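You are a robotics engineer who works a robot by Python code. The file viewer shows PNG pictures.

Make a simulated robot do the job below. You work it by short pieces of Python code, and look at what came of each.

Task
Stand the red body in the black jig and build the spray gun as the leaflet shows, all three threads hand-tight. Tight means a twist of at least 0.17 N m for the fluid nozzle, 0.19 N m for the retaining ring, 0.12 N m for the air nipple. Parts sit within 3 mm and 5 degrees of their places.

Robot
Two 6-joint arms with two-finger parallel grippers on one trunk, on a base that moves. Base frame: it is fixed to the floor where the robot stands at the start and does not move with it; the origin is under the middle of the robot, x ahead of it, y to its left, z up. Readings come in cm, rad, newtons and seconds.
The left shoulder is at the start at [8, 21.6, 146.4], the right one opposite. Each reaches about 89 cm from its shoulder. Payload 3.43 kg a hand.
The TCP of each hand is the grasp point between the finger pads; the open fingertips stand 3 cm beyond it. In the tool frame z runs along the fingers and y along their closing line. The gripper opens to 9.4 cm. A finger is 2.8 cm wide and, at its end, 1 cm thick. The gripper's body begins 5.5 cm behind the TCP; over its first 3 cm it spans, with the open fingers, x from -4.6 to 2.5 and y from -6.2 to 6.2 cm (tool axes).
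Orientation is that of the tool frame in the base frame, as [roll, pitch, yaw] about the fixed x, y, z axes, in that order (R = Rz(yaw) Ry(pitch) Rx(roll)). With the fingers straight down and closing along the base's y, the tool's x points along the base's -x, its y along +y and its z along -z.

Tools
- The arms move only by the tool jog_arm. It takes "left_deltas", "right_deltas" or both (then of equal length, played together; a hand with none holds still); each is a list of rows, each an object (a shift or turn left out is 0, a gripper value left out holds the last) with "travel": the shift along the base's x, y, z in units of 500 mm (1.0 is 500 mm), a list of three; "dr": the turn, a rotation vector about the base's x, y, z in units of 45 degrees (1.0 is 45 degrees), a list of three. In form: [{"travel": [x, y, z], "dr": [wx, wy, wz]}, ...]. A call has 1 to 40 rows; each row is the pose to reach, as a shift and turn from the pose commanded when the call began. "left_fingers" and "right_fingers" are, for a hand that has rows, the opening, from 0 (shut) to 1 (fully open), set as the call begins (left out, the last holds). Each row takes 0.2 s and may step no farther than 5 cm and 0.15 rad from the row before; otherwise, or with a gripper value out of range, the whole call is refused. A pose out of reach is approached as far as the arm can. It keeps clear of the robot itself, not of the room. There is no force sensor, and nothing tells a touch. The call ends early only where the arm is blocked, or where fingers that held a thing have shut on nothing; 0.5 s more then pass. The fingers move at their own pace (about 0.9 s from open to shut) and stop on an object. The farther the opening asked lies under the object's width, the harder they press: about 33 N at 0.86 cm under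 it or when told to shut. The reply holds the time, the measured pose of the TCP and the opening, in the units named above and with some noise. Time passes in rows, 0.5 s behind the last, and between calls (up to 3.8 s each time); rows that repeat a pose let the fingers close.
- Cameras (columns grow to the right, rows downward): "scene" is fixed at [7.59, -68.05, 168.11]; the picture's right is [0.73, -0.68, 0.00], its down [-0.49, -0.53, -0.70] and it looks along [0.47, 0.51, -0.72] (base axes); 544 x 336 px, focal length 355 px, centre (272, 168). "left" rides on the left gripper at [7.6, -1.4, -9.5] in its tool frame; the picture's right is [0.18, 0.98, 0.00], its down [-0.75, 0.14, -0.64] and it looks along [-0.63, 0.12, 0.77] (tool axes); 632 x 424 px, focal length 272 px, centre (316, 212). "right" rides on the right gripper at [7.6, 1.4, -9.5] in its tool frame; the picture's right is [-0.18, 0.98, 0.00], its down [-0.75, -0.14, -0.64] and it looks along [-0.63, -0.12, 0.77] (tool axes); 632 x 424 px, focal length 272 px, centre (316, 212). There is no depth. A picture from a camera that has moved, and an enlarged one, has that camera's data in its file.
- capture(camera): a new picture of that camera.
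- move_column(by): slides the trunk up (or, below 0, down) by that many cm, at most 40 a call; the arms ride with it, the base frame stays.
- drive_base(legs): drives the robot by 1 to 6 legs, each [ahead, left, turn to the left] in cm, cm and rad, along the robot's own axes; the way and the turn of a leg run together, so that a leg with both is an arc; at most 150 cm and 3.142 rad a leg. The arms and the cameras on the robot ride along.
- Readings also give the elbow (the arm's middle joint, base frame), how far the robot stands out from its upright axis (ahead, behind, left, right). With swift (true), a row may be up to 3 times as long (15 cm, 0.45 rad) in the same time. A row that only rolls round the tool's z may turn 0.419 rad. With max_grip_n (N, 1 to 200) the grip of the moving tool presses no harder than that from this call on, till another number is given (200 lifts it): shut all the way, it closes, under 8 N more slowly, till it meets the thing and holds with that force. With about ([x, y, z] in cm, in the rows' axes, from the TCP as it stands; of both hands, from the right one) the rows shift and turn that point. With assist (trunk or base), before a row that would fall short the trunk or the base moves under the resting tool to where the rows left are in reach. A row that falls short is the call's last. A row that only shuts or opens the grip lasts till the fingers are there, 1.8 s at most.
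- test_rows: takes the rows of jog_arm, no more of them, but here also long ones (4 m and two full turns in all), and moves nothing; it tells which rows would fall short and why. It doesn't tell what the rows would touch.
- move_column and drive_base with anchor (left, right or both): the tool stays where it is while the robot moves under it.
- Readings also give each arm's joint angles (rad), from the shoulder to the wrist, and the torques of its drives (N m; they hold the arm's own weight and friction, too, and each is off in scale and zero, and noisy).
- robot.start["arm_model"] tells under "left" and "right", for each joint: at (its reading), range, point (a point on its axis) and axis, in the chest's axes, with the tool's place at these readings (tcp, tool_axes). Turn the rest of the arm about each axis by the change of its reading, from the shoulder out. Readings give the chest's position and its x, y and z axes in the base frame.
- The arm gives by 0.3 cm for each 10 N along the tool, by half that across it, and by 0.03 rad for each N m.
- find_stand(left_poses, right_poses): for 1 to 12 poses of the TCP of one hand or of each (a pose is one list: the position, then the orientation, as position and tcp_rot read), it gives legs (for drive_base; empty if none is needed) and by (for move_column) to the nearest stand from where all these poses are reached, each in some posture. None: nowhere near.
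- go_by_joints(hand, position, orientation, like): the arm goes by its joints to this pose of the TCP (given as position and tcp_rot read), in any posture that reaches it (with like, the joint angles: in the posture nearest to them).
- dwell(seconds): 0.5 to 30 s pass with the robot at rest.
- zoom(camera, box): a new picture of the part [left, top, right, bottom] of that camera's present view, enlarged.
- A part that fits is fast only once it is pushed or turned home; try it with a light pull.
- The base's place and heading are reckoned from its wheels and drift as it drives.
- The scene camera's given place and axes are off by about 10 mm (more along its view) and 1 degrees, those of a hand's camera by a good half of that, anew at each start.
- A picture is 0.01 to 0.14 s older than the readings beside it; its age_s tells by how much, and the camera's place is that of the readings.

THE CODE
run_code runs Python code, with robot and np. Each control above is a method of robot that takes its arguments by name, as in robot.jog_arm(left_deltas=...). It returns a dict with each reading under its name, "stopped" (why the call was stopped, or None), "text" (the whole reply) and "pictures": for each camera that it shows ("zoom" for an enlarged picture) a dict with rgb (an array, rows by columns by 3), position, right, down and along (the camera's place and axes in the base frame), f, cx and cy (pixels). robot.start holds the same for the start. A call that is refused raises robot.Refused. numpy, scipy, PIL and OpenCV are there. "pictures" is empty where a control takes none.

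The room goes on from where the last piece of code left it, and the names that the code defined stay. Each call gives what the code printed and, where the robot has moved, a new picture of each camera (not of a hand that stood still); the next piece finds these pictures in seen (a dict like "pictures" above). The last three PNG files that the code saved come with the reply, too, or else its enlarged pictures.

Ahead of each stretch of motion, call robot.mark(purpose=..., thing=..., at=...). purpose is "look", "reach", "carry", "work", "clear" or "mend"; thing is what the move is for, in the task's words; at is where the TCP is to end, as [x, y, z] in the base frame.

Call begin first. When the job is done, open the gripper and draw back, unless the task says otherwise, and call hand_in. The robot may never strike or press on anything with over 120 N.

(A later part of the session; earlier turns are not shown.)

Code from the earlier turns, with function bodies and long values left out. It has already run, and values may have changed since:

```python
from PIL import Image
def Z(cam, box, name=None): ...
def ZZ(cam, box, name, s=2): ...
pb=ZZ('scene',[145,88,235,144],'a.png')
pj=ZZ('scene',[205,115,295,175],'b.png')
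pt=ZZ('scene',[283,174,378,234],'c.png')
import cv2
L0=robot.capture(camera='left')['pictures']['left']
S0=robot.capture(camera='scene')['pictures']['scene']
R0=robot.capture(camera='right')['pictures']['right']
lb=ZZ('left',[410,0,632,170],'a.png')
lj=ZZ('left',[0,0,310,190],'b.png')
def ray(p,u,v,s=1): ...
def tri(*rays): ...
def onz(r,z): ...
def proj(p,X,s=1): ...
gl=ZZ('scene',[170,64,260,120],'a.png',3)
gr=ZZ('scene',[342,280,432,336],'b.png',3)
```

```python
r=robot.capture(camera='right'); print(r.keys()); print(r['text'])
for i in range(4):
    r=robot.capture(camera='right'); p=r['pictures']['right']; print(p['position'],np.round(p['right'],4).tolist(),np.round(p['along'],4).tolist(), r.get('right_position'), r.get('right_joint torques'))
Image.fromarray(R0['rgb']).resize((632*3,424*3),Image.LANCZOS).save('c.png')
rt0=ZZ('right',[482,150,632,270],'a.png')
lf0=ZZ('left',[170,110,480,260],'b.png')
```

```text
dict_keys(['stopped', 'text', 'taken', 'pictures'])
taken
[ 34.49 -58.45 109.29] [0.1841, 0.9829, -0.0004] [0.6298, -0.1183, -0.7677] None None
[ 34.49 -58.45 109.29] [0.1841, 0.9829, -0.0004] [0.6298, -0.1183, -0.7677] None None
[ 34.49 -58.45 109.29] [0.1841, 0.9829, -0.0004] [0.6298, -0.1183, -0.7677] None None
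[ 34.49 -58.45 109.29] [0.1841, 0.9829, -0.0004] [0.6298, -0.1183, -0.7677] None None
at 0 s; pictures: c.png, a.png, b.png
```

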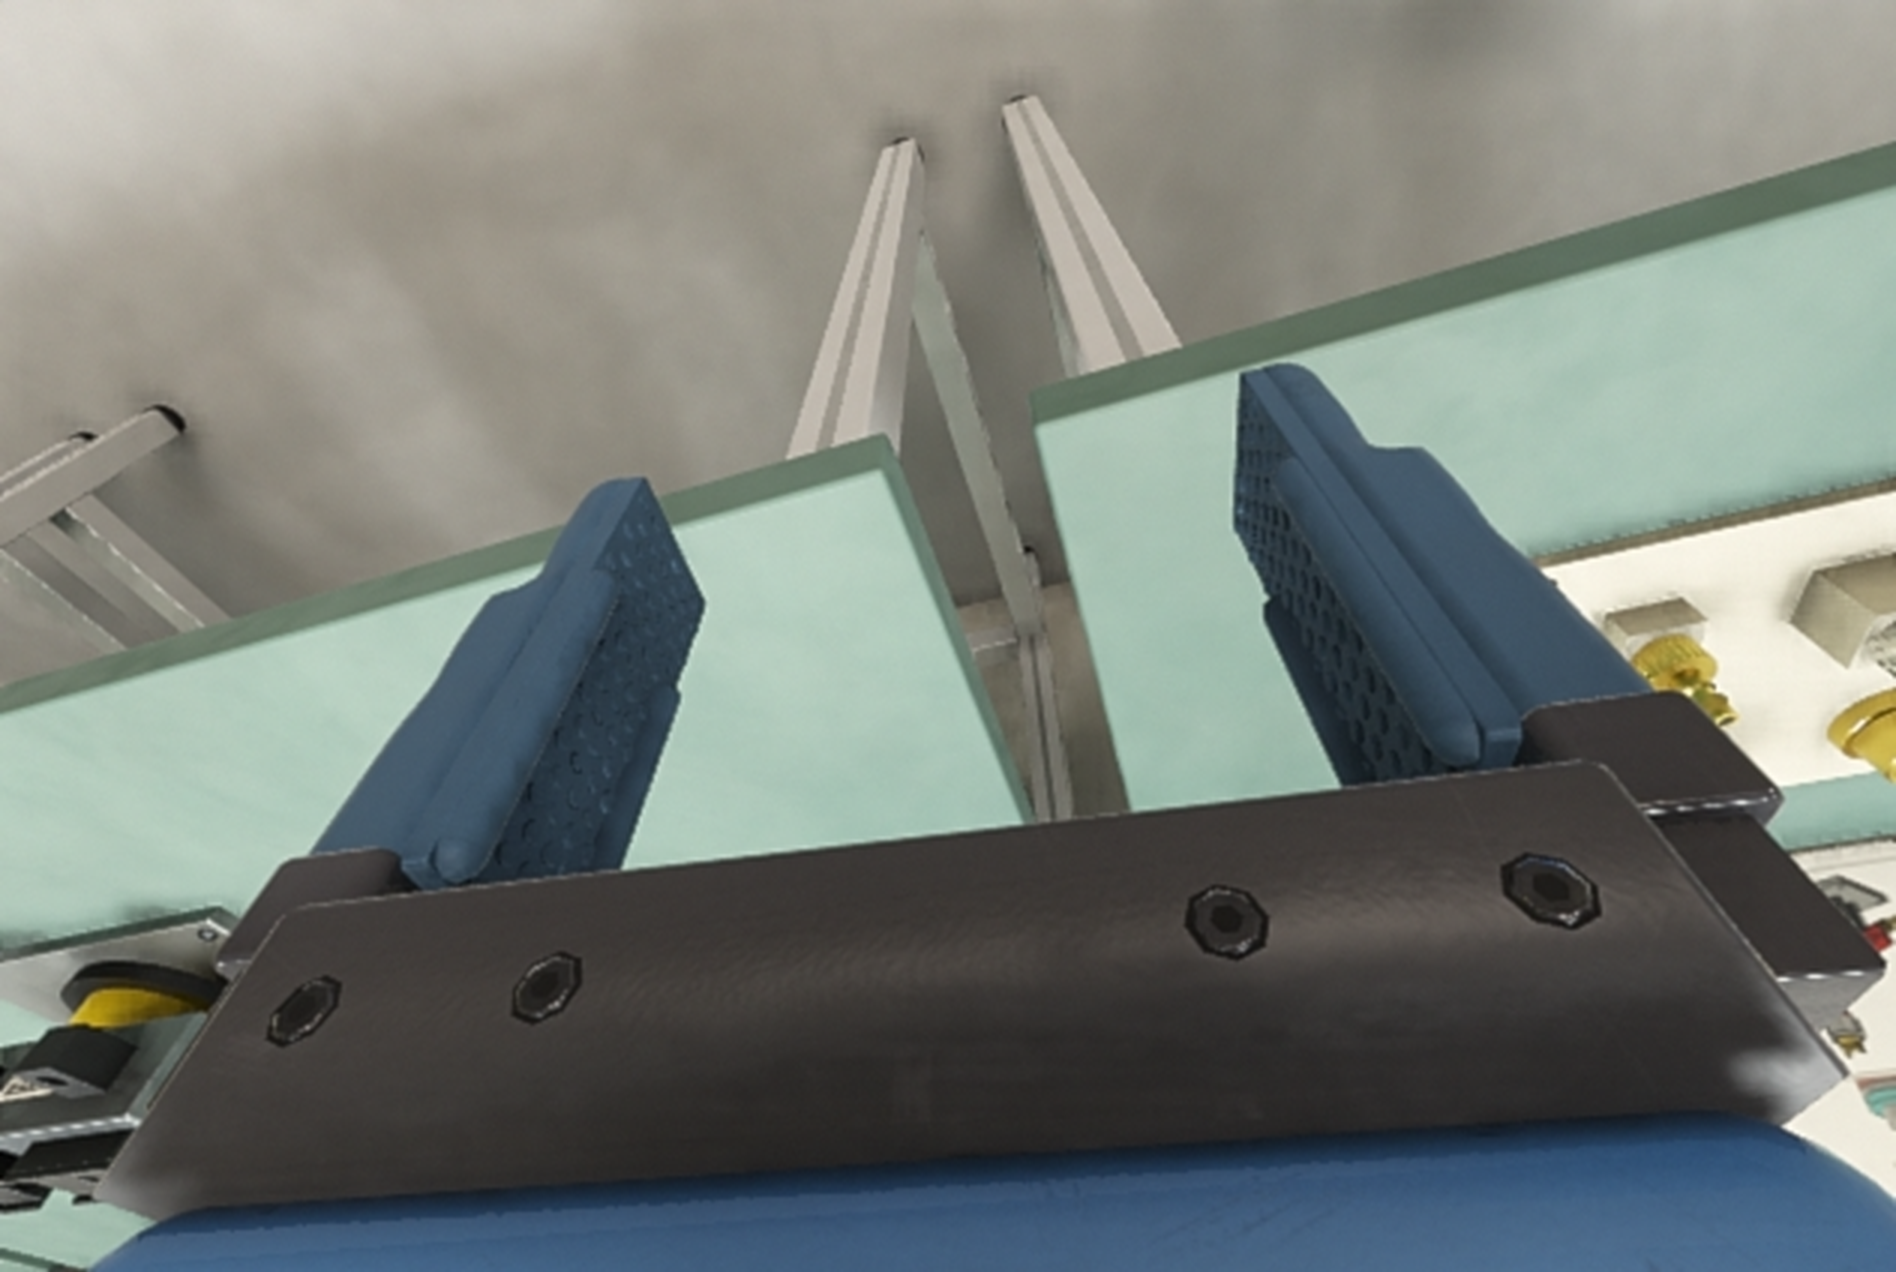

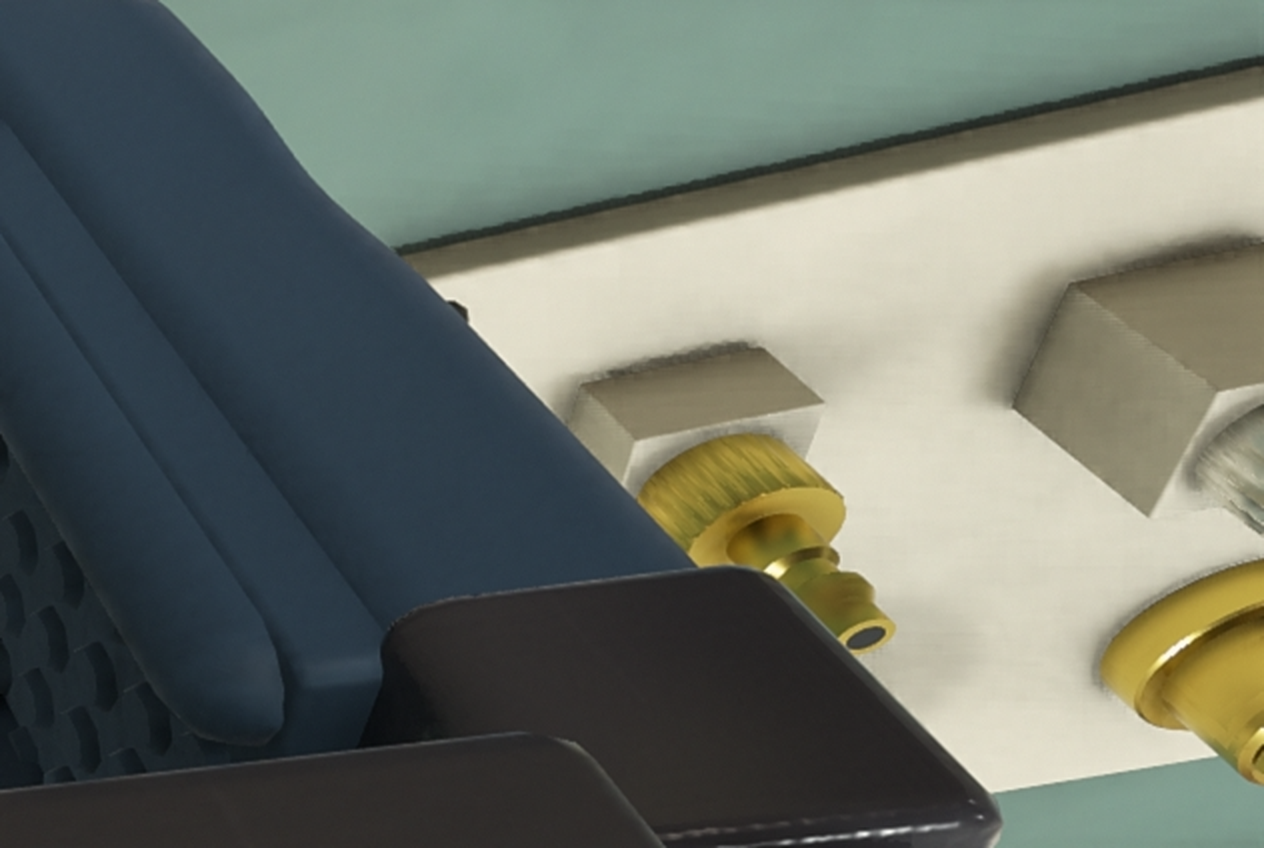

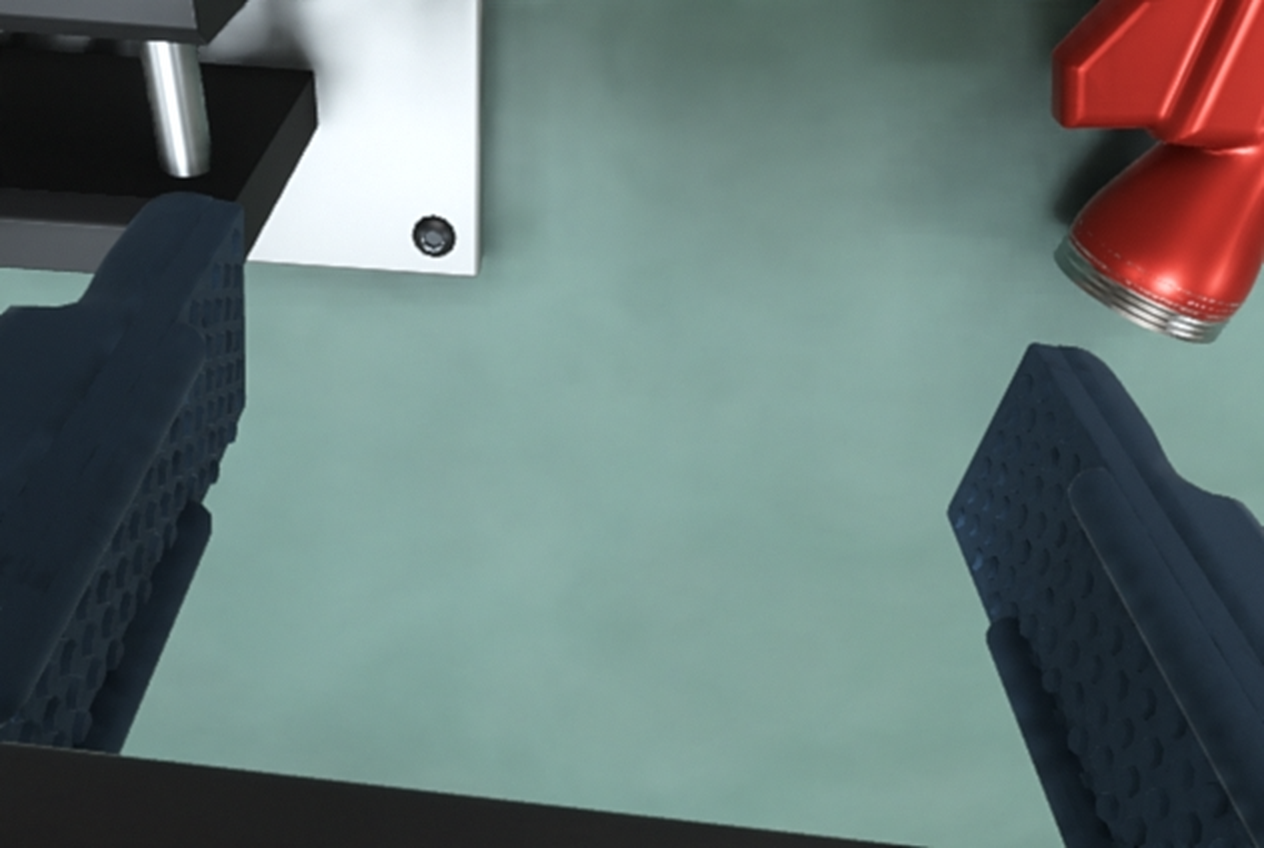

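```python
lib=r'''
import numpy as np
from scipy.spatial.transform import Rotation as Rot
from scipy.optimize import least_squares
def rv(v):
    v=np.asarray(v,float); t=np.sqrt(v@v)
    K=np.array([[0,-v[2],v[1]],[v[2],0,-v[0]],[-v[1],v[0],0]])
    if t<1e-9: return np.eye(3)+K
    return np.eye(3)+np.sin(t)/t*K+(1-np.cos(t))/t/t*K@K
def Rz(a): return rv([0,0,a])
def Ry(a): return rv([0,a,0])
def Rx(a): return rv([a,0,0])
def mount(h):
    s=1 if h=='left' else -1
    a=np.arcsin(0.1842); rad=np.array([np.cos(a),-s*np.sin(a),0])
    right=np.array([s*np.sin(a),np.cos(a),0]); t=np.arccos(0.7672)
    along=-rad*np.sin(t)+np.array([0,0,np.cos(t)]); down=np.cross(along,right)
    return rad*7.72+np.array([0,0,-9.5]), np.c_[right,down,along]
MT={h:mount(h) for h in ('left','right')}
def camR(p):
    U,_,V=np.linalg.svd(np.c_[p['right'],p['down'],p['along']]); return U@V
def tool_from_pic(p,h):
    R=camR(p)@MT[h][1].T
    return np.array(p['position'])-R@MT[h][0],R
class Rec(dict):
    def __init__(s,d): s.d=d; s.used=set()
    def __getitem__(s,k): s.used.add(k); return s.d[k]
class BA:
    def __init__(s):
        s.P={}; s.prior={}; s.obs=[]; s.stops={}; s.pts={}; s.extra={}
        s.par('scene_t',[0,0,0],[1,1,2]); s.par('scene_r',[0,0,0],0.017)
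        for h in ('left','right'):
            s.par(h+'_t',[0,0,0],0.5); s.par(h+'_r',[0,0,0],0.01)
    def par(s,k,v,sig=None):
        s.P[k]=np.atleast_1d(np.array(v,float))
        s.prior[k]=(s.P[k].copy(),np.broadcast_to(np.array(50.0 if sig is None else sig,float),s.P[k].shape))
    def stop(s,name,h,t,R,st=0.03,sr=0.001):
        s.stops[name]=(h,np.array(t,float),R); s.par('n_'+name,np.zeros(6),[st]*3+[sr]*3)
    def tool(s,P,name):
        h,t,R=s.stops[name]; n=P['n_'+name]; return t+n[:3], rv(n[3:])@R
    def cam(s,P,pic):
        if pic['stop']=='scene':
            R=camR(pic); return pic['position']+R@P['scene_t'], R@rv(P['scene_r'])
        h=s.stops[pic['stop']][0]; t,R=s.tool(P,pic['stop'])
        return t+R@(MT[h][0]+P[h+'_t']), R@MT[h][1]@rv(P[h+'_r'])
    def fix(s,pic):
        o,R=s.cam(s.P,pic); q=dict(pic); q.update(position=o,right=R[:,0],down=R[:,1],along=R[:,2]); return q
    def free(s,name,x0,sig=None):
        s.par('p_'+name,x0,sig); s.pts[name]=lambda P,k='p_'+name:P[k]
    def add(s,pic,sc,name,u,v,sig=1.5,on=None):
        s.obs.append(dict(pic=pic,name=name,xy=np.array([((u+.5)/sc-pic['cx'])/pic['f'],((v+.5)/sc-pic['cy'])/pic['f']]),sig=sig/sc/pic['f'],on=on))
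    def X(s,name,on=None,P=None):
        P=s.P if P is None else P
        X=np.asarray(s.pts[name](P),float)
        if on: t,R=s.tool(P,on); X=t+R@X
        return X
    def ro(s,P,o):
        c,R=s.cam(P,o['pic']); x=R.T@(s.X(o['name'],o['on'],P)-c)
        return (x[:2]/x[2]-o['xy'])/o['sig']
    def solve(s,iters=12,show=2.5):
        fs=[(lambda P,o=o:s.ro(P,o)) for o in s.obs]+[(lambda P,f=f:np.atleast_1d(f(P))) for f in s.extra.values()]
        keys=list(s.P); off={}; n=0
        for k in keys: off[k]=n; n+=len(s.P[k])
        for it in range(iters):
            H=np.zeros((n,n)); g=np.zeros(n); cost=0
            for k in keys:
                m,sg=s.prior[k]; i=np.arange(off[k],off[k]+len(m)); H[i,i]+=1/sg**2; g[i]+=(s.P[k]-m)/sg**2
            for f in fs:
                rec=Rec(s.P); r0=f(rec); idx=[];J=[]
                for k in rec.used:
                    for j in range(len(s.P[k])):
                        old=s.P[k][j]; s.P[k][j]=old+1e-6; J.append((f(s.P)-r0)/1e-6); s.P[k][j]=old; idx.append(off[k]+j)
                J=np.array(J).T; w=1/np.maximum(1,np.abs(r0)/2.5) if it>2 else np.ones(len(r0))
                H[np.ix_(idx,idx)]+=J.T@(J*w[:,None]); g[idx]+=J.T@(r0*w); cost+=r0@r0
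            d=-np.linalg.solve(H,g)
            for k in keys: s.P[k]=s.P[k]+d[off[k]:off[k]+len(s.P[k])]
            if it>3 and np.abs(d).max()<2e-4: break
        C=np.linalg.inv(H); s.sd={k:np.sqrt(np.diag(C)[off[k]:off[k]+len(s.P[k])]) for k in keys}
        print('cost',round(cost,1),'nobs',2*len(s.obs),'it',it)
        for o in s.obs:
            r=s.ro(s.P,o)
            if np.abs(r).max()>show: print('  res',o['pic']['stop'],o['name'],o['on'],r)
    def show(s,*ks):
        for k in ks: print(k,np.round(s.P[k],4).tolist(),'+-',np.round(s.sd[k],4).tolist())
'''
open('lib.py','w').write(lib); exec(lib)
B=BA()
st=robot.start
for h,p in (('left',L0),('right',R0)):
    t,R=tool_from_pic(p,h); print(t,st[h+'_position'],Rot.from_matrix(R).as_euler('xyz'))
    B.stop(h[0].upper()+'0',h,(t+np.array(st[h+'_position']))/2,R)
for p in (S0,pb,pj,pt,gl,gr): p['stop']='scene'
for p in (L0,lb,lj,lf0): p['stop']='L0'
for p in (R0,rt0): p['stop']='R0'
B.par('scr',[2.5,2.2,4.0,-6.3],[0.3,2,2,1]); B.par('tip',[1.3,3.0,4.7],[0.2,0.05,0.03])
for n,f in dict(s1=lambda P:[P['scr'][0],-P['scr'][2],P['scr'][3]],s2=lambda P:[P['scr'][0],-P['scr'][1],P['scr'][3]],s3=lambda P:[P['scr'][0],P['scr'][1],P['scr'][3]],s4=lambda P:[P['scr'][0],P['scr'][2],P['scr'][3]]).items(): B.pts[n]=f
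for a,sx in (('p',1),('m',-1)):
    for b,sy in (('p',1),('m',-1)):
        B.pts['t'+a+b]=lambda P,sx=sx,sy=sy:[sx*P['tip'][0],sy*P['tip'][2],P['tip'][1]]
for n,uv in zip(['s1','s2','s3','s4'],[(443,902),(751,931),(1399,994),(1632,1017)]): B.add(L0,3,n,*uv,on='L0')
for n,uv in zip(['s1','s2','s3','s4'],[(303,1011),(546,987),(1226,921),(1551,889)]): B.add(R0,3,n,*uv,on='R0')
for n,uv in zip(['s1','s2','s3','s4'],[(893,474),(831,432),(686,331),(629,291)]): B.add(gl,3,n,*uv,sig=2,on='L0')
for n,uv in zip(['s1','s2','s4'],[(1097,654),(938,517),(428,78)]): B.add(gr,3,n,*uv,sig=2,on='R0')
for n,uv in dict(tpm=(242,205),tmm=(245,403),tpp=(1031,344),tmp=(947,514)).items(): B.add(lf0,2,n,*uv,sig=2.5,on='L0')
for n,uv in dict(tpm=(645,477),tmm=(706,602),tpp=(1240,374),tmp=(1233,527)).items(): B.add(R0,3,n,*uv,sig=2.5,on='R0')
for n,uv in dict(tpp=(726,686),tmp=(843,628)).items(): B.add(gl,3,n,*uv,sig=2.5,on='L0')
# jig frame: origin plate top, x across, y along (handle end +)
B.par('jig',[61,2,85,0.1]); 
def J(P,x,y,z): j=P['jig']; return j[:3]+Rz(j[3])@np.array([x,y,z])
B.par('jscr',[5,10,0.2],[5,5,0.1]); B.par('jpl',[6,11]); 
B.par('js',[2.2,1.2,8,1,7]) # short: outer x, inner x, yhi, ylo, top
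B.par('jt',[2.2,1.2,-3,-8,13])
B.par('pins',[7,5.5,2,5.5,-5,10,-6,12])
pts={'scrNL':lambda P:J(P,-P['jscr'][0],P['jscr'][1],P['jscr'][2]),'scrFL':lambda P:J(P,P['jscr'][0],P['jscr'][1],P['jscr'][2]),
'scrNR':lambda P:J(P,-P['jscr'][0],-P['jscr'][1],P['jscr'][2]),'scrFR':lambda P:J(P,P['jscr'][0],-P['jscr'][1],P['jscr'][2])}
for a,sx in (('N',-1),('F',1)):
    for b,sy in (('L',1),('R',-1)): pts['pl'+a+b]=lambda P,sx=sx,sy=sy:J(P,sx*P['jpl'][0],sy*P['jpl'][1],0)
    for k in 'st':
        for io,ii in (('o',0),('i',1)):
            for b,yi in (('L',2),('R',3)):
                for tb in 'TB':
                    pts[k+a+io+b+tb]=lambda P,k=k,sx=sx,ii=ii,yi=yi,tb=tb:J(P,sx*P['j'+k][ii],P['j'+k][yi],P['j'+k][4] if tb=='T' else 0)
    for i in range(4):
        pts['pin%d%s'%(i,a)]=lambda P,i=i,sx=sx:J(P,sx*(P['js' if i<2 else 'jt'][0]+0.05),P['pins'][2*i],P['pins'][2*i+1])
B.pts.update(pts)
for n,uv in dict(scrNL=(212,324),scrNR=(668,616),scrFR=(874,449),sNoLT=(297,148),sNoRT=(456,241),pin0N=(321,207),pin1N=(437,287),sNoLB=(319,321),sNoRB=(471,416),sNiRB=(495,399),tNoLB=(560,473),tNoRB=(673,543),tNiRB=(696,524),tFiRB=(753,480),tFoRB=(775,462),tNoLT=(533,116),tNoRT=(656,187),tFoRT=(768,104),tFoLT=(645,38),sFoLT=(404,73),pin2N=(595,217),pin3N=(623,191),plNL=(171,331),plFR=(919,453)).items(): B.add(pj,2,n,*uv)
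for n,uv in dict(scrNL=(1117,61),scrFL=(1126,566),sNoLT=(883,294),sNoRT=(364,253),pin0N=(840,253),pin1N=(505,218),sNoLB=(990,202),sNoRB=(620,169),sNiLB=(996,268),sFiLB=(1006,402),sFoLB=(1011,455),sFiRB=(668,378),sFoRT=(496,583),tNoLB=(399,152),tNiLB=(425,222),tFiLB=(476,362),tFoLB=(497,418),tNoRB=(128,129),tFiRB=(236,343),plFL=(1170,605)).items(): B.add(lj,2,n,*uv,sig=2)
for n,a,b in [('niptop',(674,482),(866,637)),('nb1',(583,566),(823,402)),('nzb1',(448,506),(1070,284)),('nzb2',(454,447),(1217,392)),('nzb3',(514,388),(1149,517)),('nzb4',(507,449),(1013,406))]:
    B.free(n,tri(ray(pt,*a,2),ray(rt0,*b,2))[0]); B.add(pt,2,n,*a,sig=2); B.add(rt0,2,n,*b,sig=3)
B.solve(); B.show(*[k for k in B.P])
```

```text
[59.947 16.875 99.979] [59.85, 16.96, 99.96] [ 3.14   0.001 -3.141]
[ 42.07  -59.874  99.784] [42.08, -59.9, 99.82] [-3.141 -0.001 -3.142]
cost 59.7 nobs 162 it 4
scene_t [-0.5625, 0.0554, 0.8397] +- [0.1476, 0.2575, 0.1679]
scene_r [0.0003, -0.0155, 0.0031] +- [0.0024, 0.0014, 0.0012]
left_t [-0.4995, -0.4011, 0.4752] +- [0.0422, 0.0159, 0.0743]
left_r [0.0082, 0.0031, -0.0] +- [0.0019, 0.0018, 0.0012]
right_t [-0.5967, -0.0674, 0.6102] +- [0.0435, 0.0159, 0.0741]
right_r [-0.0071, -0.0006, 0.001] +- [0.0027, 0.002, 0.0012]
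n_L0 [-0.0052, -0.0007, -0.0036, -0.0003, 0.0002, -0.0001] +- [0.0295, 0.0299, 0.0298, 0.0009, 0.001, 0.0009]
n_R0 [0.0055, 0.0003, 0.0038, 0.0001, -0.0001, -0.0003] +- [0.0294, 0.0299, 0.0298, 0.001, 0.001, 0.0009]
scr [2.4206, 2.1449, 3.913, -6.3392] +- [0.036, 0.0091, 0.0143, 0.0702]
tip [1.351, 2.9887, 4.7454] +- [0.0142, 0.0494, 0.0222]
jig [60.2416, 3.6933, 86.0929, 0.1125] +- [0.0508, 0.0403, 0.0816, 0.0016]
jscr [4.4915, 9.4829, 0.1061] +- [0.0198, 0.0232, 0.0361]
jpl [5.3703, 10.4373] +- [0.0326, 0.0325]
js [2.2707, 1.2051, 7.1691, 0.6411, 6.9343] +- [0.0112, 0.0196, 0.0244, 0.025, 0.0316]
jt [2.2501, 1.2062, -3.0358, -7.5409, 13.4107] +- [0.0135, 0.0169, 0.027, 0.0264, 0.0509]
pins [6.1425, 5.2383, 1.3375, 4.851, -5.2516, 11.114, -6.3829, 12.6471] +- [0.0326, 0.052, 0.0337, 0.0471, 0.0663, 0.0788, 0.0662, 0.0803]
p_niptop [58.8231, -37.0996, 90.1368] +- [0.1613, 0.1056, 0.2061]
p_nb1 [57.5183, -35.9304, 86.7703] +- [0.1685, 0.123, 0.2371]
p_nzb1 [57.1352, -31.8998, 85.4735] +- [0.1592, 0.133, 0.2351]
p_nzb2 [57.1159, -31.8954, 87.983] +- [0.1482, 0.1214, 0.2093]
p_nzb3 [59.4947, -31.7069, 88.0617] +- [0.1638, 0.1251, 0.2183]
p_nzb4 [59.4696, -31.7596, 85.5845] +- [0.1759, 0.1372, 0.2447]
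at 0 s; pictures: none, as the robot has not moved
```

```python
F=B.fix
for n,a,b in [('hole',(517,310),(842,376)),('rivet',(589,356),(613,345)),('trig',(503,235),(965,585)),('label1',(421,274),(1152,320)),('label2',(448,257),(1088,420))]:
    print(n,*tri(ray(F(pb),*a,2),ray(F(lb),*b,2)))
def ortho(p,z,x0,x1,y0,y1,ppc=50,frame=None):
    # image: right = -y, up = +x
    ys=y1-(np.arange(int((y1-y0)*ppc))+0.5)/ppc; xs=x1-(np.arange(int((x1-x0)*ppc))+0.5)/ppc
    Y,X=np.meshgrid(ys,xs); P=np.c_[X.ravel(),Y.ravel(),np.full(X.size,z)]
    if frame is not None: P=frame[0]+P@frame[1].T
    uv=proj(p,P).astype(np.float32).reshape(X.shape+(2,))
    return cv2.remap(p['rgb'],uv[...,0],uv[...,1],cv2.INTER_CUBIC)
def grid(im,x0,x1,y0,y1,ppc=50,step=1):
    im=im.copy(); ov=im.copy()
    for x in np.arange(np.ceil(x0),x1,step):
        v=int((x1-x)*ppc); cv2.line(ov,(0,v),(im.shape[1],v),(255,255,0),1); 
    for y in np.arange(np.ceil(y0),y1,step):
        u=int((y1-y)*ppc); cv2.line(ov,(u,0),(u,im.shape[0]),(255,255,0),1)
    im=cv2.addWeighted(im,0.75,ov,0.25,0)
    for x in np.arange(np.ceil(x0),x1,step): cv2.putText(im,'%g'%x,(2,int((x1-x)*ppc)-2),0,0.45,(255,255,255),1)
    for y in np.arange(np.ceil(y0),y1,step): cv2.putText(im,'%g'%y,(int((y1-y)*ppc)+2,12),0,0.45,(255,255,255),1)
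    return im
def save(im,n): Image.fromarray(im).save(n)
# leaflet mosaic rectified
src=np.float32([[981,176],[1381,333],[1226,621],[884,434]])/3
W,Hh=1800,1300
Hm=cv2.getPerspectiveTransform(np.float32([[0,0],[W,0],[W,Hh],[0,Hh]]),src)
U,V=np.meshgrid(np.arange(W),np.arange(Hh)); q=np.stack([U,V,np.ones_like(U)],-1)@Hm.T; q=q[...,:2]/q[...,2:]
out=np.zeros((Hh,W,3),np.uint8)
for x in (290,375):
    for y in (55,105,155):
        p=Z('scene',[x,y,x+90,y+56]); k=p['f']/355
        mu=((q[...,0]-272)*k+p['cx']).astype(np.float32); mv=((q[...,1]-168)*k+p['cy']).astype(np.float32)
        m=(mu>2)&(mu<541)&(mv>2)&(mv<333); out[m]=cv2.remap(p['rgb'],mu,mv,cv2.INTER_CUBIC)[m]
save(out,'leaf.png'); leaf=out
```

```text
hole [54.369 31.643 88.676] [0.027402998974310946, 0.027402998974325438]
rivet [54.638 28.198 88.75 ] [0.03499186211480138, 0.034991862114816315]
trig [56.782 36.573 87.646] [0.005924048585722659, 0.005924048585708891]
label1 [53.005 34.863 89.008] [0.022339082014840875, 0.022339082014851946]
label2 [54.236 35.349 88.745] [0.0007538069279279713, 0.0007538069279276553]
at 0 s; pictures: leaf.png
```

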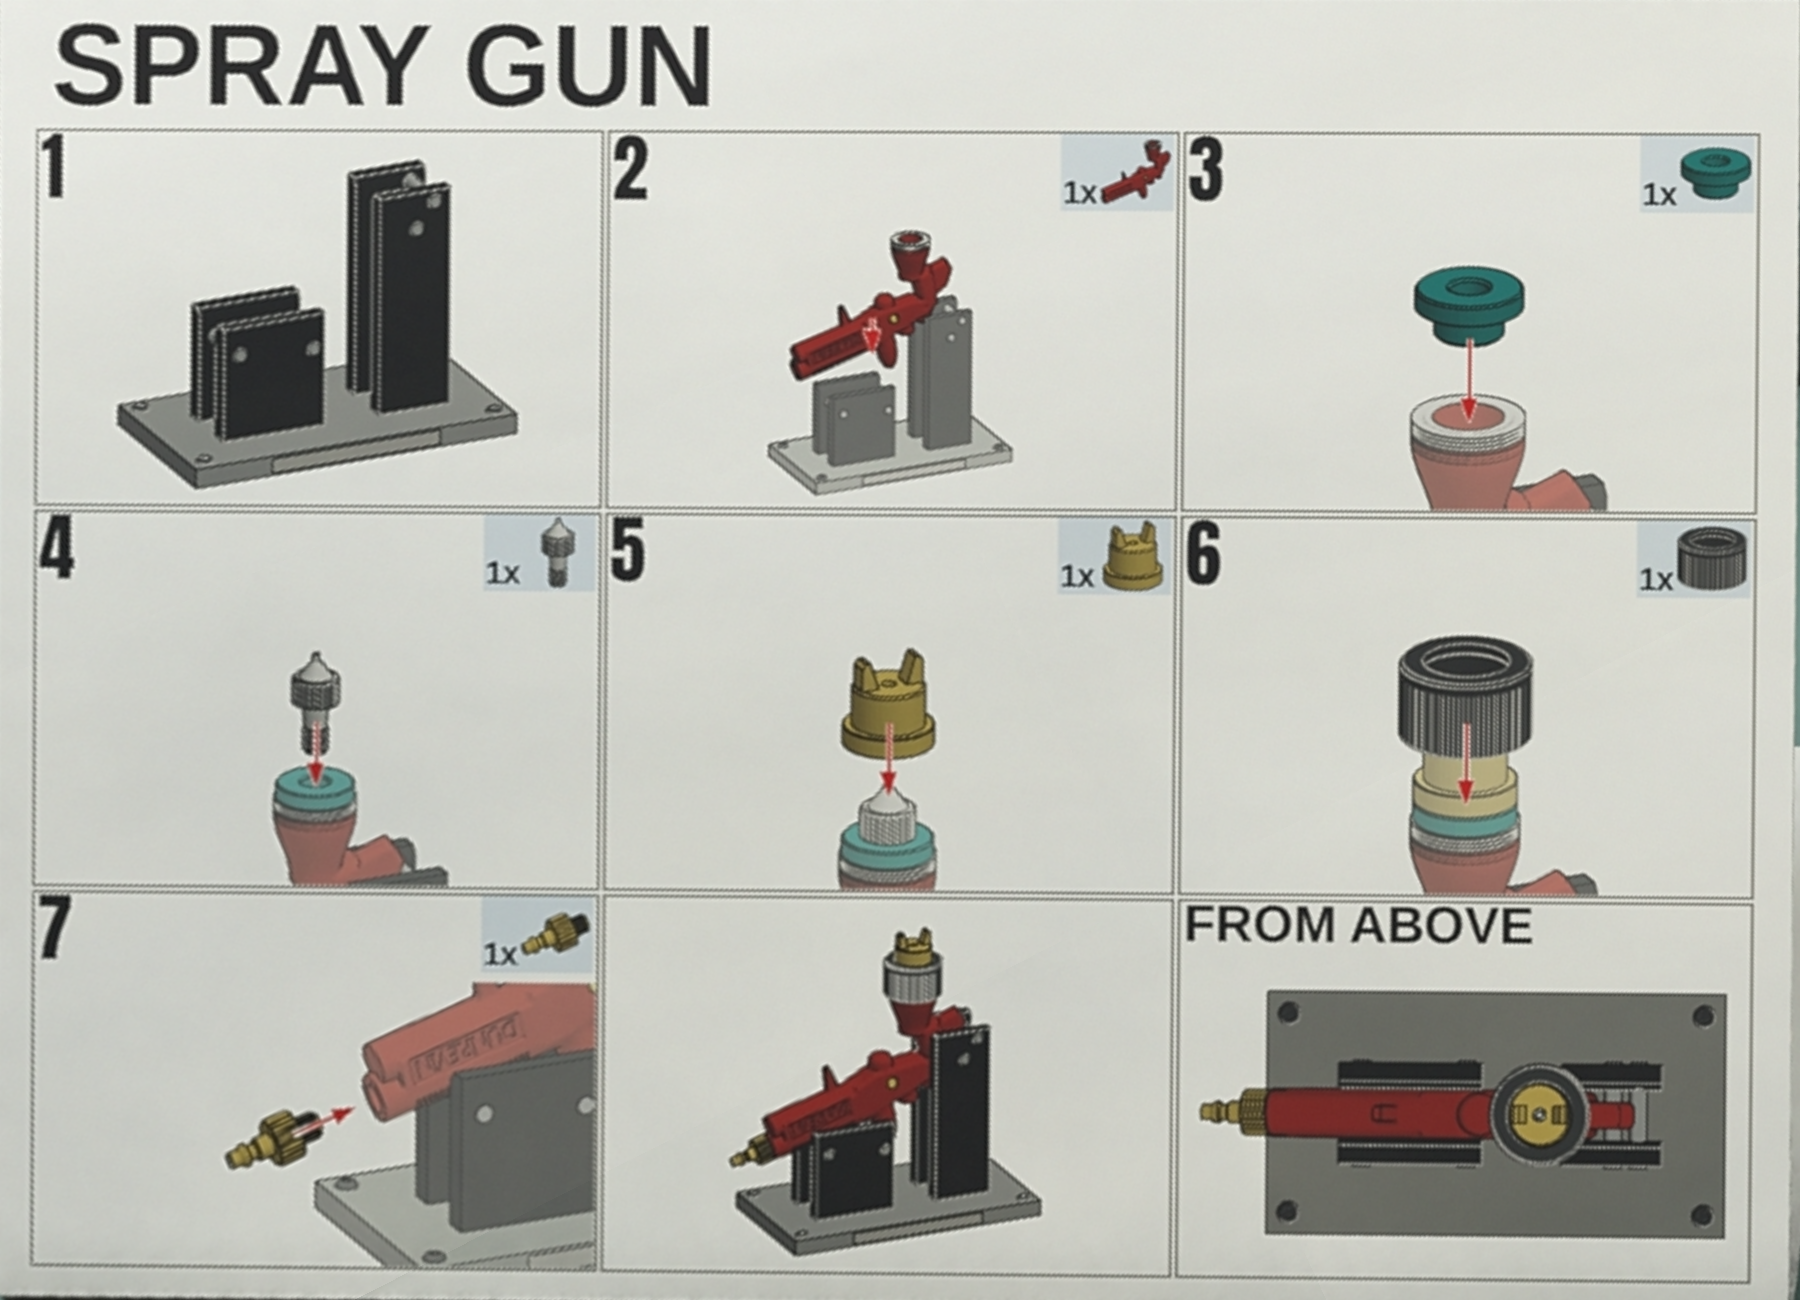

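```python
zz=87.7
a=grid(ortho(F(lb),zz,47,64,22,44),47,64,22,44); save(a,'a.png')
b=grid(ortho(F(pb),zz,47,64,22,44),47,64,22,44); save(b,'b.png')
save(cv2.resize(np.hstack([leaf[200:510,740:1040],leaf[915:1225,710:1060]]),None,fx=2.8,fy=2.8,interpolation=cv2.INTER_CUBIC),'c.png')
```

```text
at 0 s; pictures: a.png, b.png, c.png
```

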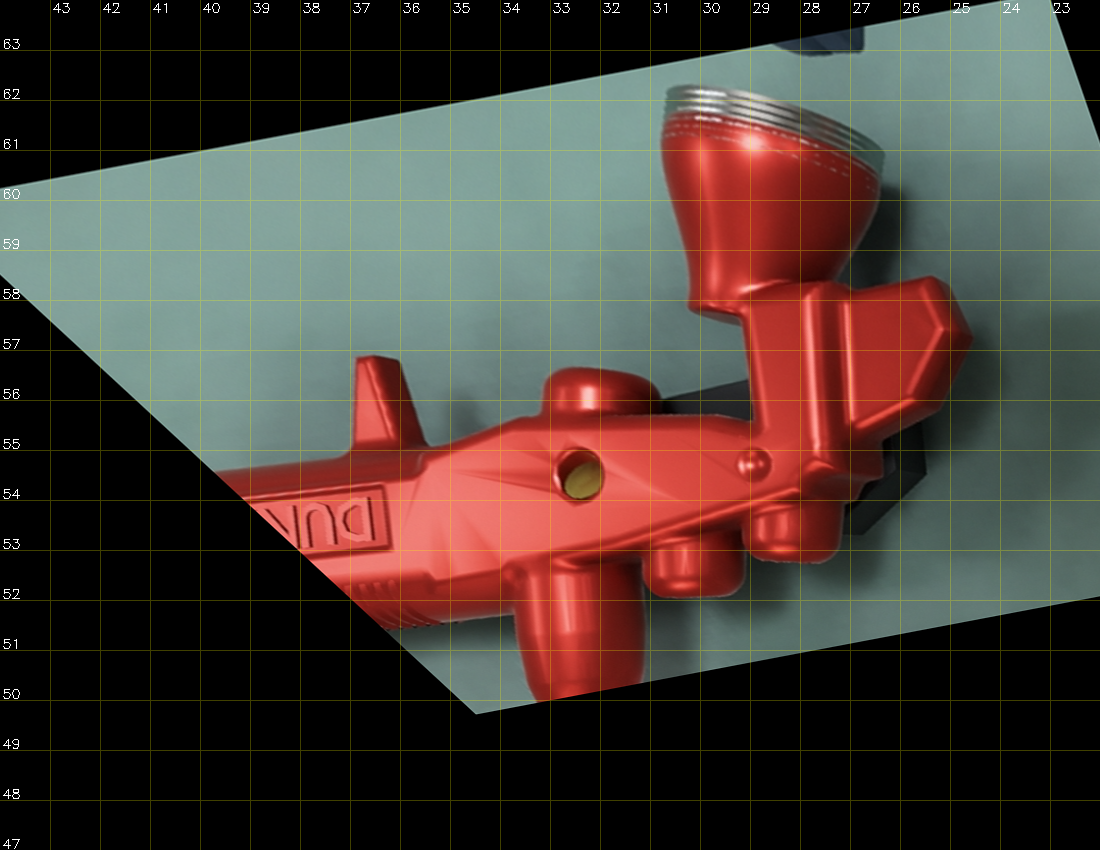

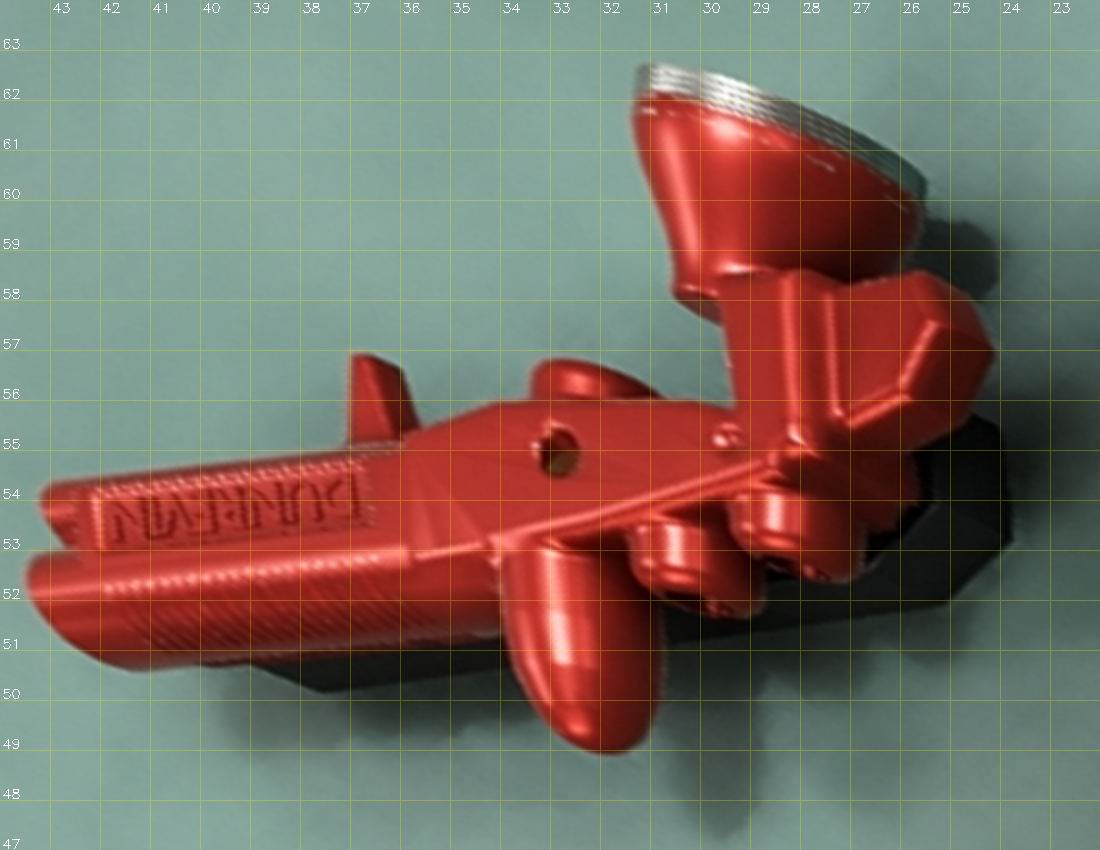

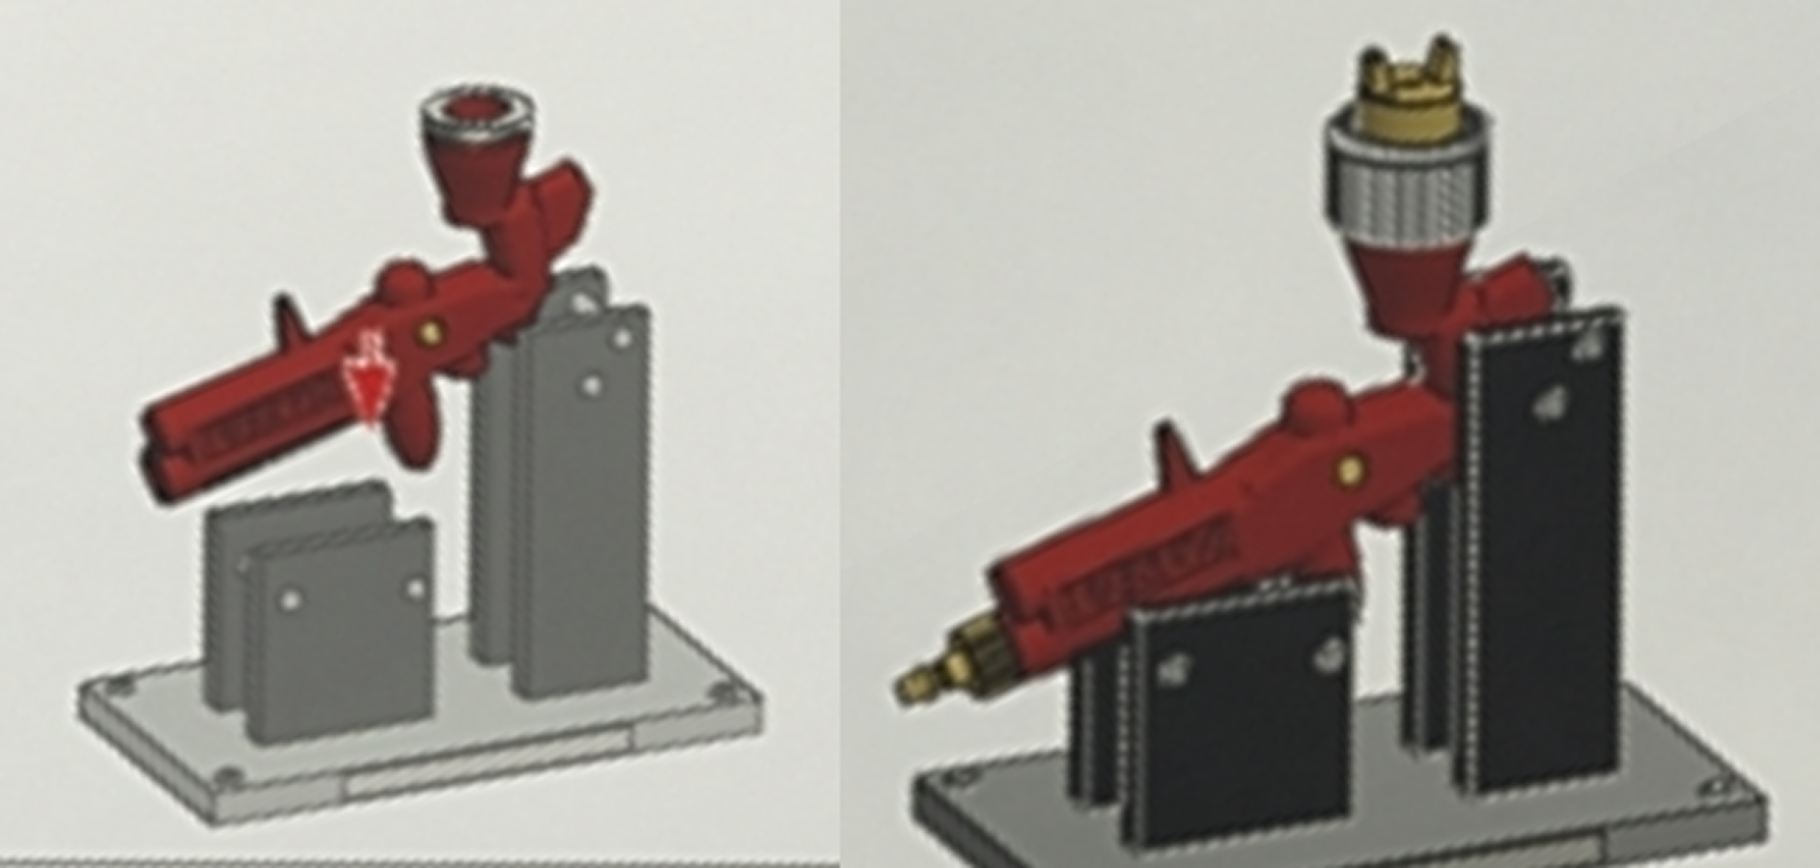

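```python
lib2=r'''
AM=robot.start['arm_model']
def fk(h,q,chest=None,full=False):
    m=AM[h]; R=np.eye(3); t=np.zeros(3); pts=[];ax=[]
    for i in range(7):
        a=np.array(m['axis'][i]); p=np.array(m['point'][i]); pts.append(R@p+t); ax.append(R@a)
        if np.linalg.norm(a)<0.5: continue
        Q=rv(a/np.linalg.norm(a)*(q[i]-m['at'][i])); t=t+R@(p-Q@p); R=R@Q
    c=np.array(last['chest position'] if chest is None else chest)
    U,_,V=np.linalg.svd(np.array(m['tool_axes']).T)
    T=R@np.array(m['tcp'])+t+c; RR=R@U@V
    return (T,RR,np.array(pts)+c,np.array(ax)) if full else (T,RR)
def lg(R): return Rot.from_matrix(R).as_rotvec()
def ik(h,T,R,q0,chest=None):
    q=np.array(q0,float)
    for it in range(100):
        t,r,p,a=fk(h,q,chest,True); e=np.r_[(T-t)/30,lg(R@r.T)]
        if np.linalg.norm(e)<1e-5: break
        Jm=np.vstack([np.cross(a,t-p).T/30,a.T]); d=Jm.T@np.linalg.solve(Jm@Jm.T+1e-4*np.eye(6),e)
        q+=d*min(1,0.3/np.abs(d).max())
    rg=np.array(AM[h]['range']); mg=np.minimum(q-rg[:,0],rg[:,1]-q); mg[2]=9
    return q,np.linalg.norm(e),mg.min()
def pose(h,r=None):
    r=last if r is None else r
    return np.array(r[h+'_position'],float),Rot.from_euler('xyz',r[h+'_tcp_rot']).as_matrix()
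DOWN=np.diag([-1.,1,-1])
def seg(A,Bp,dp=4.0,da=0.14,n=None):
    w=lg(Bp[1]@A[1].T)
    if n is None: n=int(max(1,np.ceil(np.linalg.norm(Bp[0]-A[0])/dp-1e-6),np.ceil(np.linalg.norm(w)/da-1e-6)))
    return [(A[0]+(Bp[0]-A[0])*k/n, rv(w*k/n)@A[1]) for k in range(1,n+1)]
def sim(h,path,q0=None,chest=None,every=1):
    q=np.array(last[h+'_joint angles'] if q0 is None else q0)
    for i,(T,R) in enumerate(path):
        q,e,m=ik(h,T,R,q,chest)
        if every and (i%every==0 or i==len(path)-1):
            p=fk(h,q,chest,True)[2]; print(i,np.round(T,1),np.round(q,2),'err %.3f mg %.2f'%(e,m),'elb',np.round(p[3]),'wr',np.round(p[5]))
    return q
def rows(h,path):
    t0,R0=CMD[h]
    return [dict(travel=((T-t0)/50).tolist(),dr=(lg(R@R0.T)/(np.pi/4)).tolist()) for T,R in path]
LOG=[]
def go(left=None,right=None,lf=None,rf=None,quiet=False,**kw):
    global last
    a={}
    if left and right:
        n=max(len(left),len(right)); left=left+[left[-1]]*(n-len(left)); right=right+[right[-1]]*(n-len(right))
    if left: a['left_deltas']=rows('left',left)
    if right: a['right_deltas']=rows('right',right)
    if lf is not None: a['left_fingers']=lf/9.4
    if rf is not None: a['right_fingers']=rf/9.4
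    r=robot.jog_arm(**a,**kw); last=r
    for h,p in (('left',left),('right',right)):
        if p:
            CMD[h]=p[-1]; t,R=pose(h)
            LOG.append((h,p[-1],{k:v for k,v in r.items() if k!='pictures'}))
            if not quiet: print(h,'t=%.1f'%r['clock'],t,'dp',t-p[-1][0],'dr',np.round(lg(R@p[-1][1].T),4).tolist(),'w',r[h+'_grip_width'],'q',r[h+'_joint angles'],'tq',r[h+'_joint torques'],'chest',r['chest position'][2])
    if r['stopped']: print('STOPPED',r['stopped'],r['text'])
    return r
'''
open('lib2.py','w').write(lib2); last=robot.start; exec(lib2)
CMD={h:(B.stops[h[0].upper()+'0'][1].copy(),DOWN.copy()) for h in ('left','right')}
jy=B.P['jig'][3]; RJ=Rz(jy); J0=B.P['jig'][:3].copy()
for yaw in (-84,96):
    print('yaw',yaw)
    Rg=Rz(np.radians(yaw))@DOWN
    G=(np.array([52.6,42.5,89.8]),Rg)
    # body frame: x normal (down when lying), y along handle, z up of handle
    Rb0=Rz(np.radians(6))@np.array([[0,0,1],[0,1,0],[-1,0,0.]])
    Rb1=RJ@Rx(np.radians(-15))
    Rf=Rb1@Rb0.T@Rg
    Fp=(J(B.P,-2.1,9.8,6.6),Rf)
    up=np.array([0,0,10.])
    p=seg(CMD['left'],(G[0]+up,Rg))+[G]+[(G[0]+up,Rg)]+seg((G[0]+up,Rg),(Fp[0]+up,Rf))+seg((Fp[0]+up,Rf),Fp)
    sim('left',p,every=2)
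```

```text
yaw -84
0 [ 59.2  19.2 100. ] [-0.04  0.47  0.    1.37 -0.   -1.84 -0.09] err 0.000 mg 0.17 elb [ 28.  21. 116.] wr [ 59.  19. 120.]
2 [57.9 23.9 99.9] [ 0.05  0.43  0.    1.43 -0.   -1.86 -0.45] err 0.000 mg 0.15 elb [ 26.  22. 115.] wr [ 58.  24. 120.]
4 [56.6 28.5 99.9] [ 0.14  0.4   0.    1.47 -0.   -1.87 -0.81] err 0.000 mg 0.14 elb [ 25.  24. 115.] wr [ 57.  29. 120.]
6 [55.3 33.2 99.9] [ 0.24  0.39  0.    1.48 -0.   -1.88 -1.18] err 0.000 mg 0.13 elb [ 25.  26. 114.] wr [ 55.  33. 120.]
8 [53.9 37.8 99.8] [ 0.34  0.39  0.    1.48 -0.   -1.88 -1.54] err 0.000 mg 0.13 elb [ 24.  27. 114.] wr [ 54.  38. 120.]
10 [52.6 42.5 99.8] [ 0.44  0.41  0.    1.46 -0.   -1.87 -1.91] err 0.000 mg 0.14 elb [ 24.  29. 115.] wr [ 53.  42. 120.]
12 [52.6 42.5 99.8] [ 0.44  0.41  0.    1.46 -0.   -1.87 -1.91] err 0.000 mg 0.14 elb [ 24.  29. 115.] wr [ 53.  42. 120.]
14 [ 53.3  37.6 100.3] [ 0.38  0.24  0.    1.7   0.1  -1.7  -1.79] err 0.000 mg 0.31 elb [ 19.  26. 112.] wr [ 48.  38. 120.]
16 [ 54.1  32.7 100.8] [ 0.3   0.08  0.    1.86  0.14 -1.43 -1.68] err 0.000 mg 0.57 elb [ 14.  23. 111.] wr [ 44.  33. 119.]
18 [ 54.8  27.8 101.2] [ 0.18 -0.06  0.    1.93  0.12 -1.09 -1.55] err 0.000 mg 0.63 elb [  9.  22. 110.] wr [ 40.  27. 116.]
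20 [ 55.6  23.  101.7] [ 0.02 -0.16  0.    1.91 -0.05 -0.7  -1.31] err 0.000 mg 0.66 elb [  6.  21. 110.] wr [ 38.  22. 112.]
22 [ 56.3  18.1 102.2] [-0.17 -0.18  0.    1.79 -0.7  -0.39 -0.61] err 0.000 mg 0.78 elb [  5.  22. 110.] wr [ 37.  16. 107.]
24 [ 57.1  13.2 102.7] [-0.35 -0.12  0.    1.57 -1.79 -0.48  0.51] err 0.000 mg 0.99 elb [  7.  22. 110.] wr [ 37.  11. 103.]
26 [57.1 13.2 96. ] [-0.35 -0.05  0.    1.29 -2.15 -0.57  0.92] err 0.000 mg 0.71 elb [ 10.  21. 110.] wr [37. 11. 96.]
27 [57.1 13.2 92.7] [-0.35  0.    0.    1.11 -2.3  -0.64  1.1 ] err 0.000 mg 0.57 elb [ 12.  20. 110.] wr [37. 11. 93.]
yaw 96
0 [ 59.3  19.  100. ] [-0.05  0.47  0.    1.36 -0.   -1.83  0.19] err 0.000 mg 0.17 elb [ 28.  21. 116.] wr [ 59.  19. 120.]
2 [58.1 23.3 99.9] [ 0.04  0.43  0.    1.42 -0.   -1.86  0.38] err 0.000 mg 0.15 elb [ 27.  22. 115.] wr [ 58.  23. 120.]
4 [56.9 27.6 99.9] [ 0.12  0.41  0.    1.46 -0.   -1.87  0.57] err 0.000 mg 0.14 elb [ 26.  24. 115.] wr [ 57.  28. 120.]
6 [55.6 31.8 99.9] [ 0.21  0.39  0.    1.48 -0.   -1.88  0.76] err 0.000 mg 0.13 elb [ 25.  25. 114.] wr [ 56.  32. 120.]
8 [54.4 36.1 99.8] [ 0.31  0.39  0.    1.48 -0.   -1.88  0.95] err 0.000 mg 0.13 elb [ 24.  27. 114.] wr [ 54.  36. 120.]
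10 [53.2 40.4 99.8] [ 0.4   0.4   0.    1.47 -0.   -1.87  1.14] err 0.000 mg 0.14 elb [ 24.  28. 114.] wr [ 53.  40. 120.]
12 [52.6 42.5 89.8] [ 0.44  0.4   0.    1.15 -0.   -1.56  1.23] err 0.000 mg 0.45 elb [ 24.  29. 114.] wr [ 53.  43. 110.]
14 [ 53.   40.1 100. ] [ 0.42  0.32  0.    1.59  0.06 -1.79  1.29] err 0.000 mg 0.21 elb [ 22.  28. 113.] wr [ 50.  40. 120.]
16 [ 53.7  35.2 100.5] [ 0.35  0.16  0.    1.79  0.13 -1.58  1.41] err 0.000 mg 0.43 elb [ 17.  25. 111.] wr [ 46.  35. 119.]
18 [ 54.5  30.3 101. ] [ 0.25  0.    0.    1.91  0.14 -1.27  1.52] err 0.000 mg 0.66 elb [ 12.  22. 110.] wr [ 42.  30. 117.]
20 [ 55.2  25.4 101.5] [ 0.1  -0.12  0.    1.93  0.06 -0.9   1.69] err 0.000 mg 0.63 elb [  7.  21. 110.] wr [ 39.  25. 114.]
22 [ 55.9  20.5 102. ] [-0.08 -0.18  0.    1.86 -0.27 -0.52  2.08] err 0.000 mg 0.71 elb [  5.  22. 110.] wr [ 37.  19. 110.]
24 [ 56.7  15.6 102.5] [-0.27 -0.16  0.    1.69 -1.31 -0.37  3.16] err 0.000 mg -0.15 elb [  6.  22. 110.] wr [ 36.  14. 105.]
26 [57.1 13.2 99.4] [-0.35 -0.09  0.    1.44 -1.98 -0.51  3.87] err 0.000 mg -0.87 elb [  8.  21. 110.] wr [37. 11. 99.]
28 [57.1 13.2 92.7] [-0.35  0.    0.    1.11 -2.3  -0.64  4.24] err 0.000 mg -1.24 elb [ 12.  20. 110.] wr [37. 11. 93.]
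at 0 s; pictures: none, as the robot has not moved
```

```python
lib3=r'''
def ease(n):
    # trapezoid-like progress values for n rows
    v=np.ones(n)
    if n>=4: v[0]=v[-1]=0.5
    if n>=9: v[0]=v[-1]=0.4; v[1]=v[-2]=0.8
    return np.cumsum(v)/v.sum()
def curve(f,dp=4.0,da=0.14,nmin=1):
    # f: s in 0..1 -> pose; resample by row limits
    ss=np.linspace(0,1,201); Ps=[f(s) for s in ss]
    c=np.r_[0,np.cumsum([max(np.linalg.norm(b[0]-a[0])/dp,np.linalg.norm(lg(b[1]@a[1].T))/da,1e-9) for a,b in zip(Ps,Ps[1:])])]
    n=max(nmin,int(np.ceil(c[-1])))
    while np.diff(np.r_[0,ease(n)]).max()*c[-1]>1.0001: n+=1
    return [f(float(np.interp(e*c[-1],c,ss))) for e in ease(n)]
def sm(s,a=0,b=1):
    x=np.clip((s-a)/(b-a),0,1); return x*x*(3-2*x)
def bez(P,s):
    P=[np.array(p,float) for p in P]
    while len(P)>1: P=[a+(b-a)*s for a,b in zip(P,P[1:])]
    return P[0]
def flow(A,Bp,via=(),rot=(0,1),dp=4.0,da=0.14,nmin=1,w=None):
    w=lg(Bp[1]@A[1].T) if w is None else np.array(w,float)
    g=(lambda s:s) if rot==(0,1) else (lambda s:sm(s,*rot))
    return curve(lambda s:(bez([A[0],*via,Bp[0]],s),rv(w*g(s))@A[1]),dp,da,nmin)
NS={'left':0,'right':0}; CUR={'left':'L0','right':'R0','scene':'scene'}
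def snap(h):
    p=robot.capture(camera=h)['pictures'][h]; NS[h]+=1; name=h[0].upper()+str(NS[h]); CUR[h]=name
    t,R=tool_from_pic(p,h); t2,R2=pose(h)
    print(name,'cam-cmd',t-CMD[h][0],np.round(lg(R@CMD[h][1].T),4).tolist(),'read-cmd',t2-CMD[h][0],np.round(lg(R2@CMD[h][1].T),4).tolist())
    B.stop(name,h,(t+t2)/2,rv(lg(R2@R.T)/2)@R); p['stop']=name; return p
def ZS(cam,box,name=None,s=2):
    p=Z(cam,[int(round(b)) for b in box]); p['stop']=CUR[cam]
    if name: show(p,name,s)
    return p
def show(p,name,s=2):
    im=Image.fromarray(p['rgb']); im.resize((im.width*s,im.height*s),Image.LANCZOS).save(name)
def ZAt(cam,X,k=4,name=None,s=2):
    base=dict(S0 if cam=='scene' else L0); base['stop']=CUR[cam]
    u,v=proj(B.fix(base),X)[0]; Hh,W=base['rgb'].shape[:2]; w,hh=W/k,Hh/k
    l=np.clip(u-w/2,0,W-w); t=np.clip(v-hh/2,0,Hh-hh)
    return ZS(cam,[l,t,l+w,t+hh],name,s)
'''
open('lib3.py','w').write(lib3); exec(lib3)
Rg=Rz(np.radians(-84))@DOWN
T=(np.array([52.6,42.0,97.0]),Rg)
p=flow(CMD['left'],T,via=[[55,38,100.5]])
robot.mark(purpose='reach',thing='red body',at=T[0].tolist())
go(left=p,lf=6.5)
L1=snap('left'); show(L1,'a.png',3)
```

```text
left t=3.0 [52.6  42.12 97.07] dp [0.   0.12 0.07] dr [-0.006, -0.0, 0.0035] w 6.52 q [0.435, 0.393, 0.0, 1.396, 0.003, -1.792, -1.897] tq [-0.29, 18.99, -0.7, 7.85, -0.08, 0.3, 0.08] chest 146.38
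L1 cam-cmd [0.031 0.13  0.224] [-0.006, 0.0002, 0.0021] read-cmd [0.   0.12 0.07] [-0.006, -0.0, 0.0035]
at 3 s; pictures: scene, left, a.png
```

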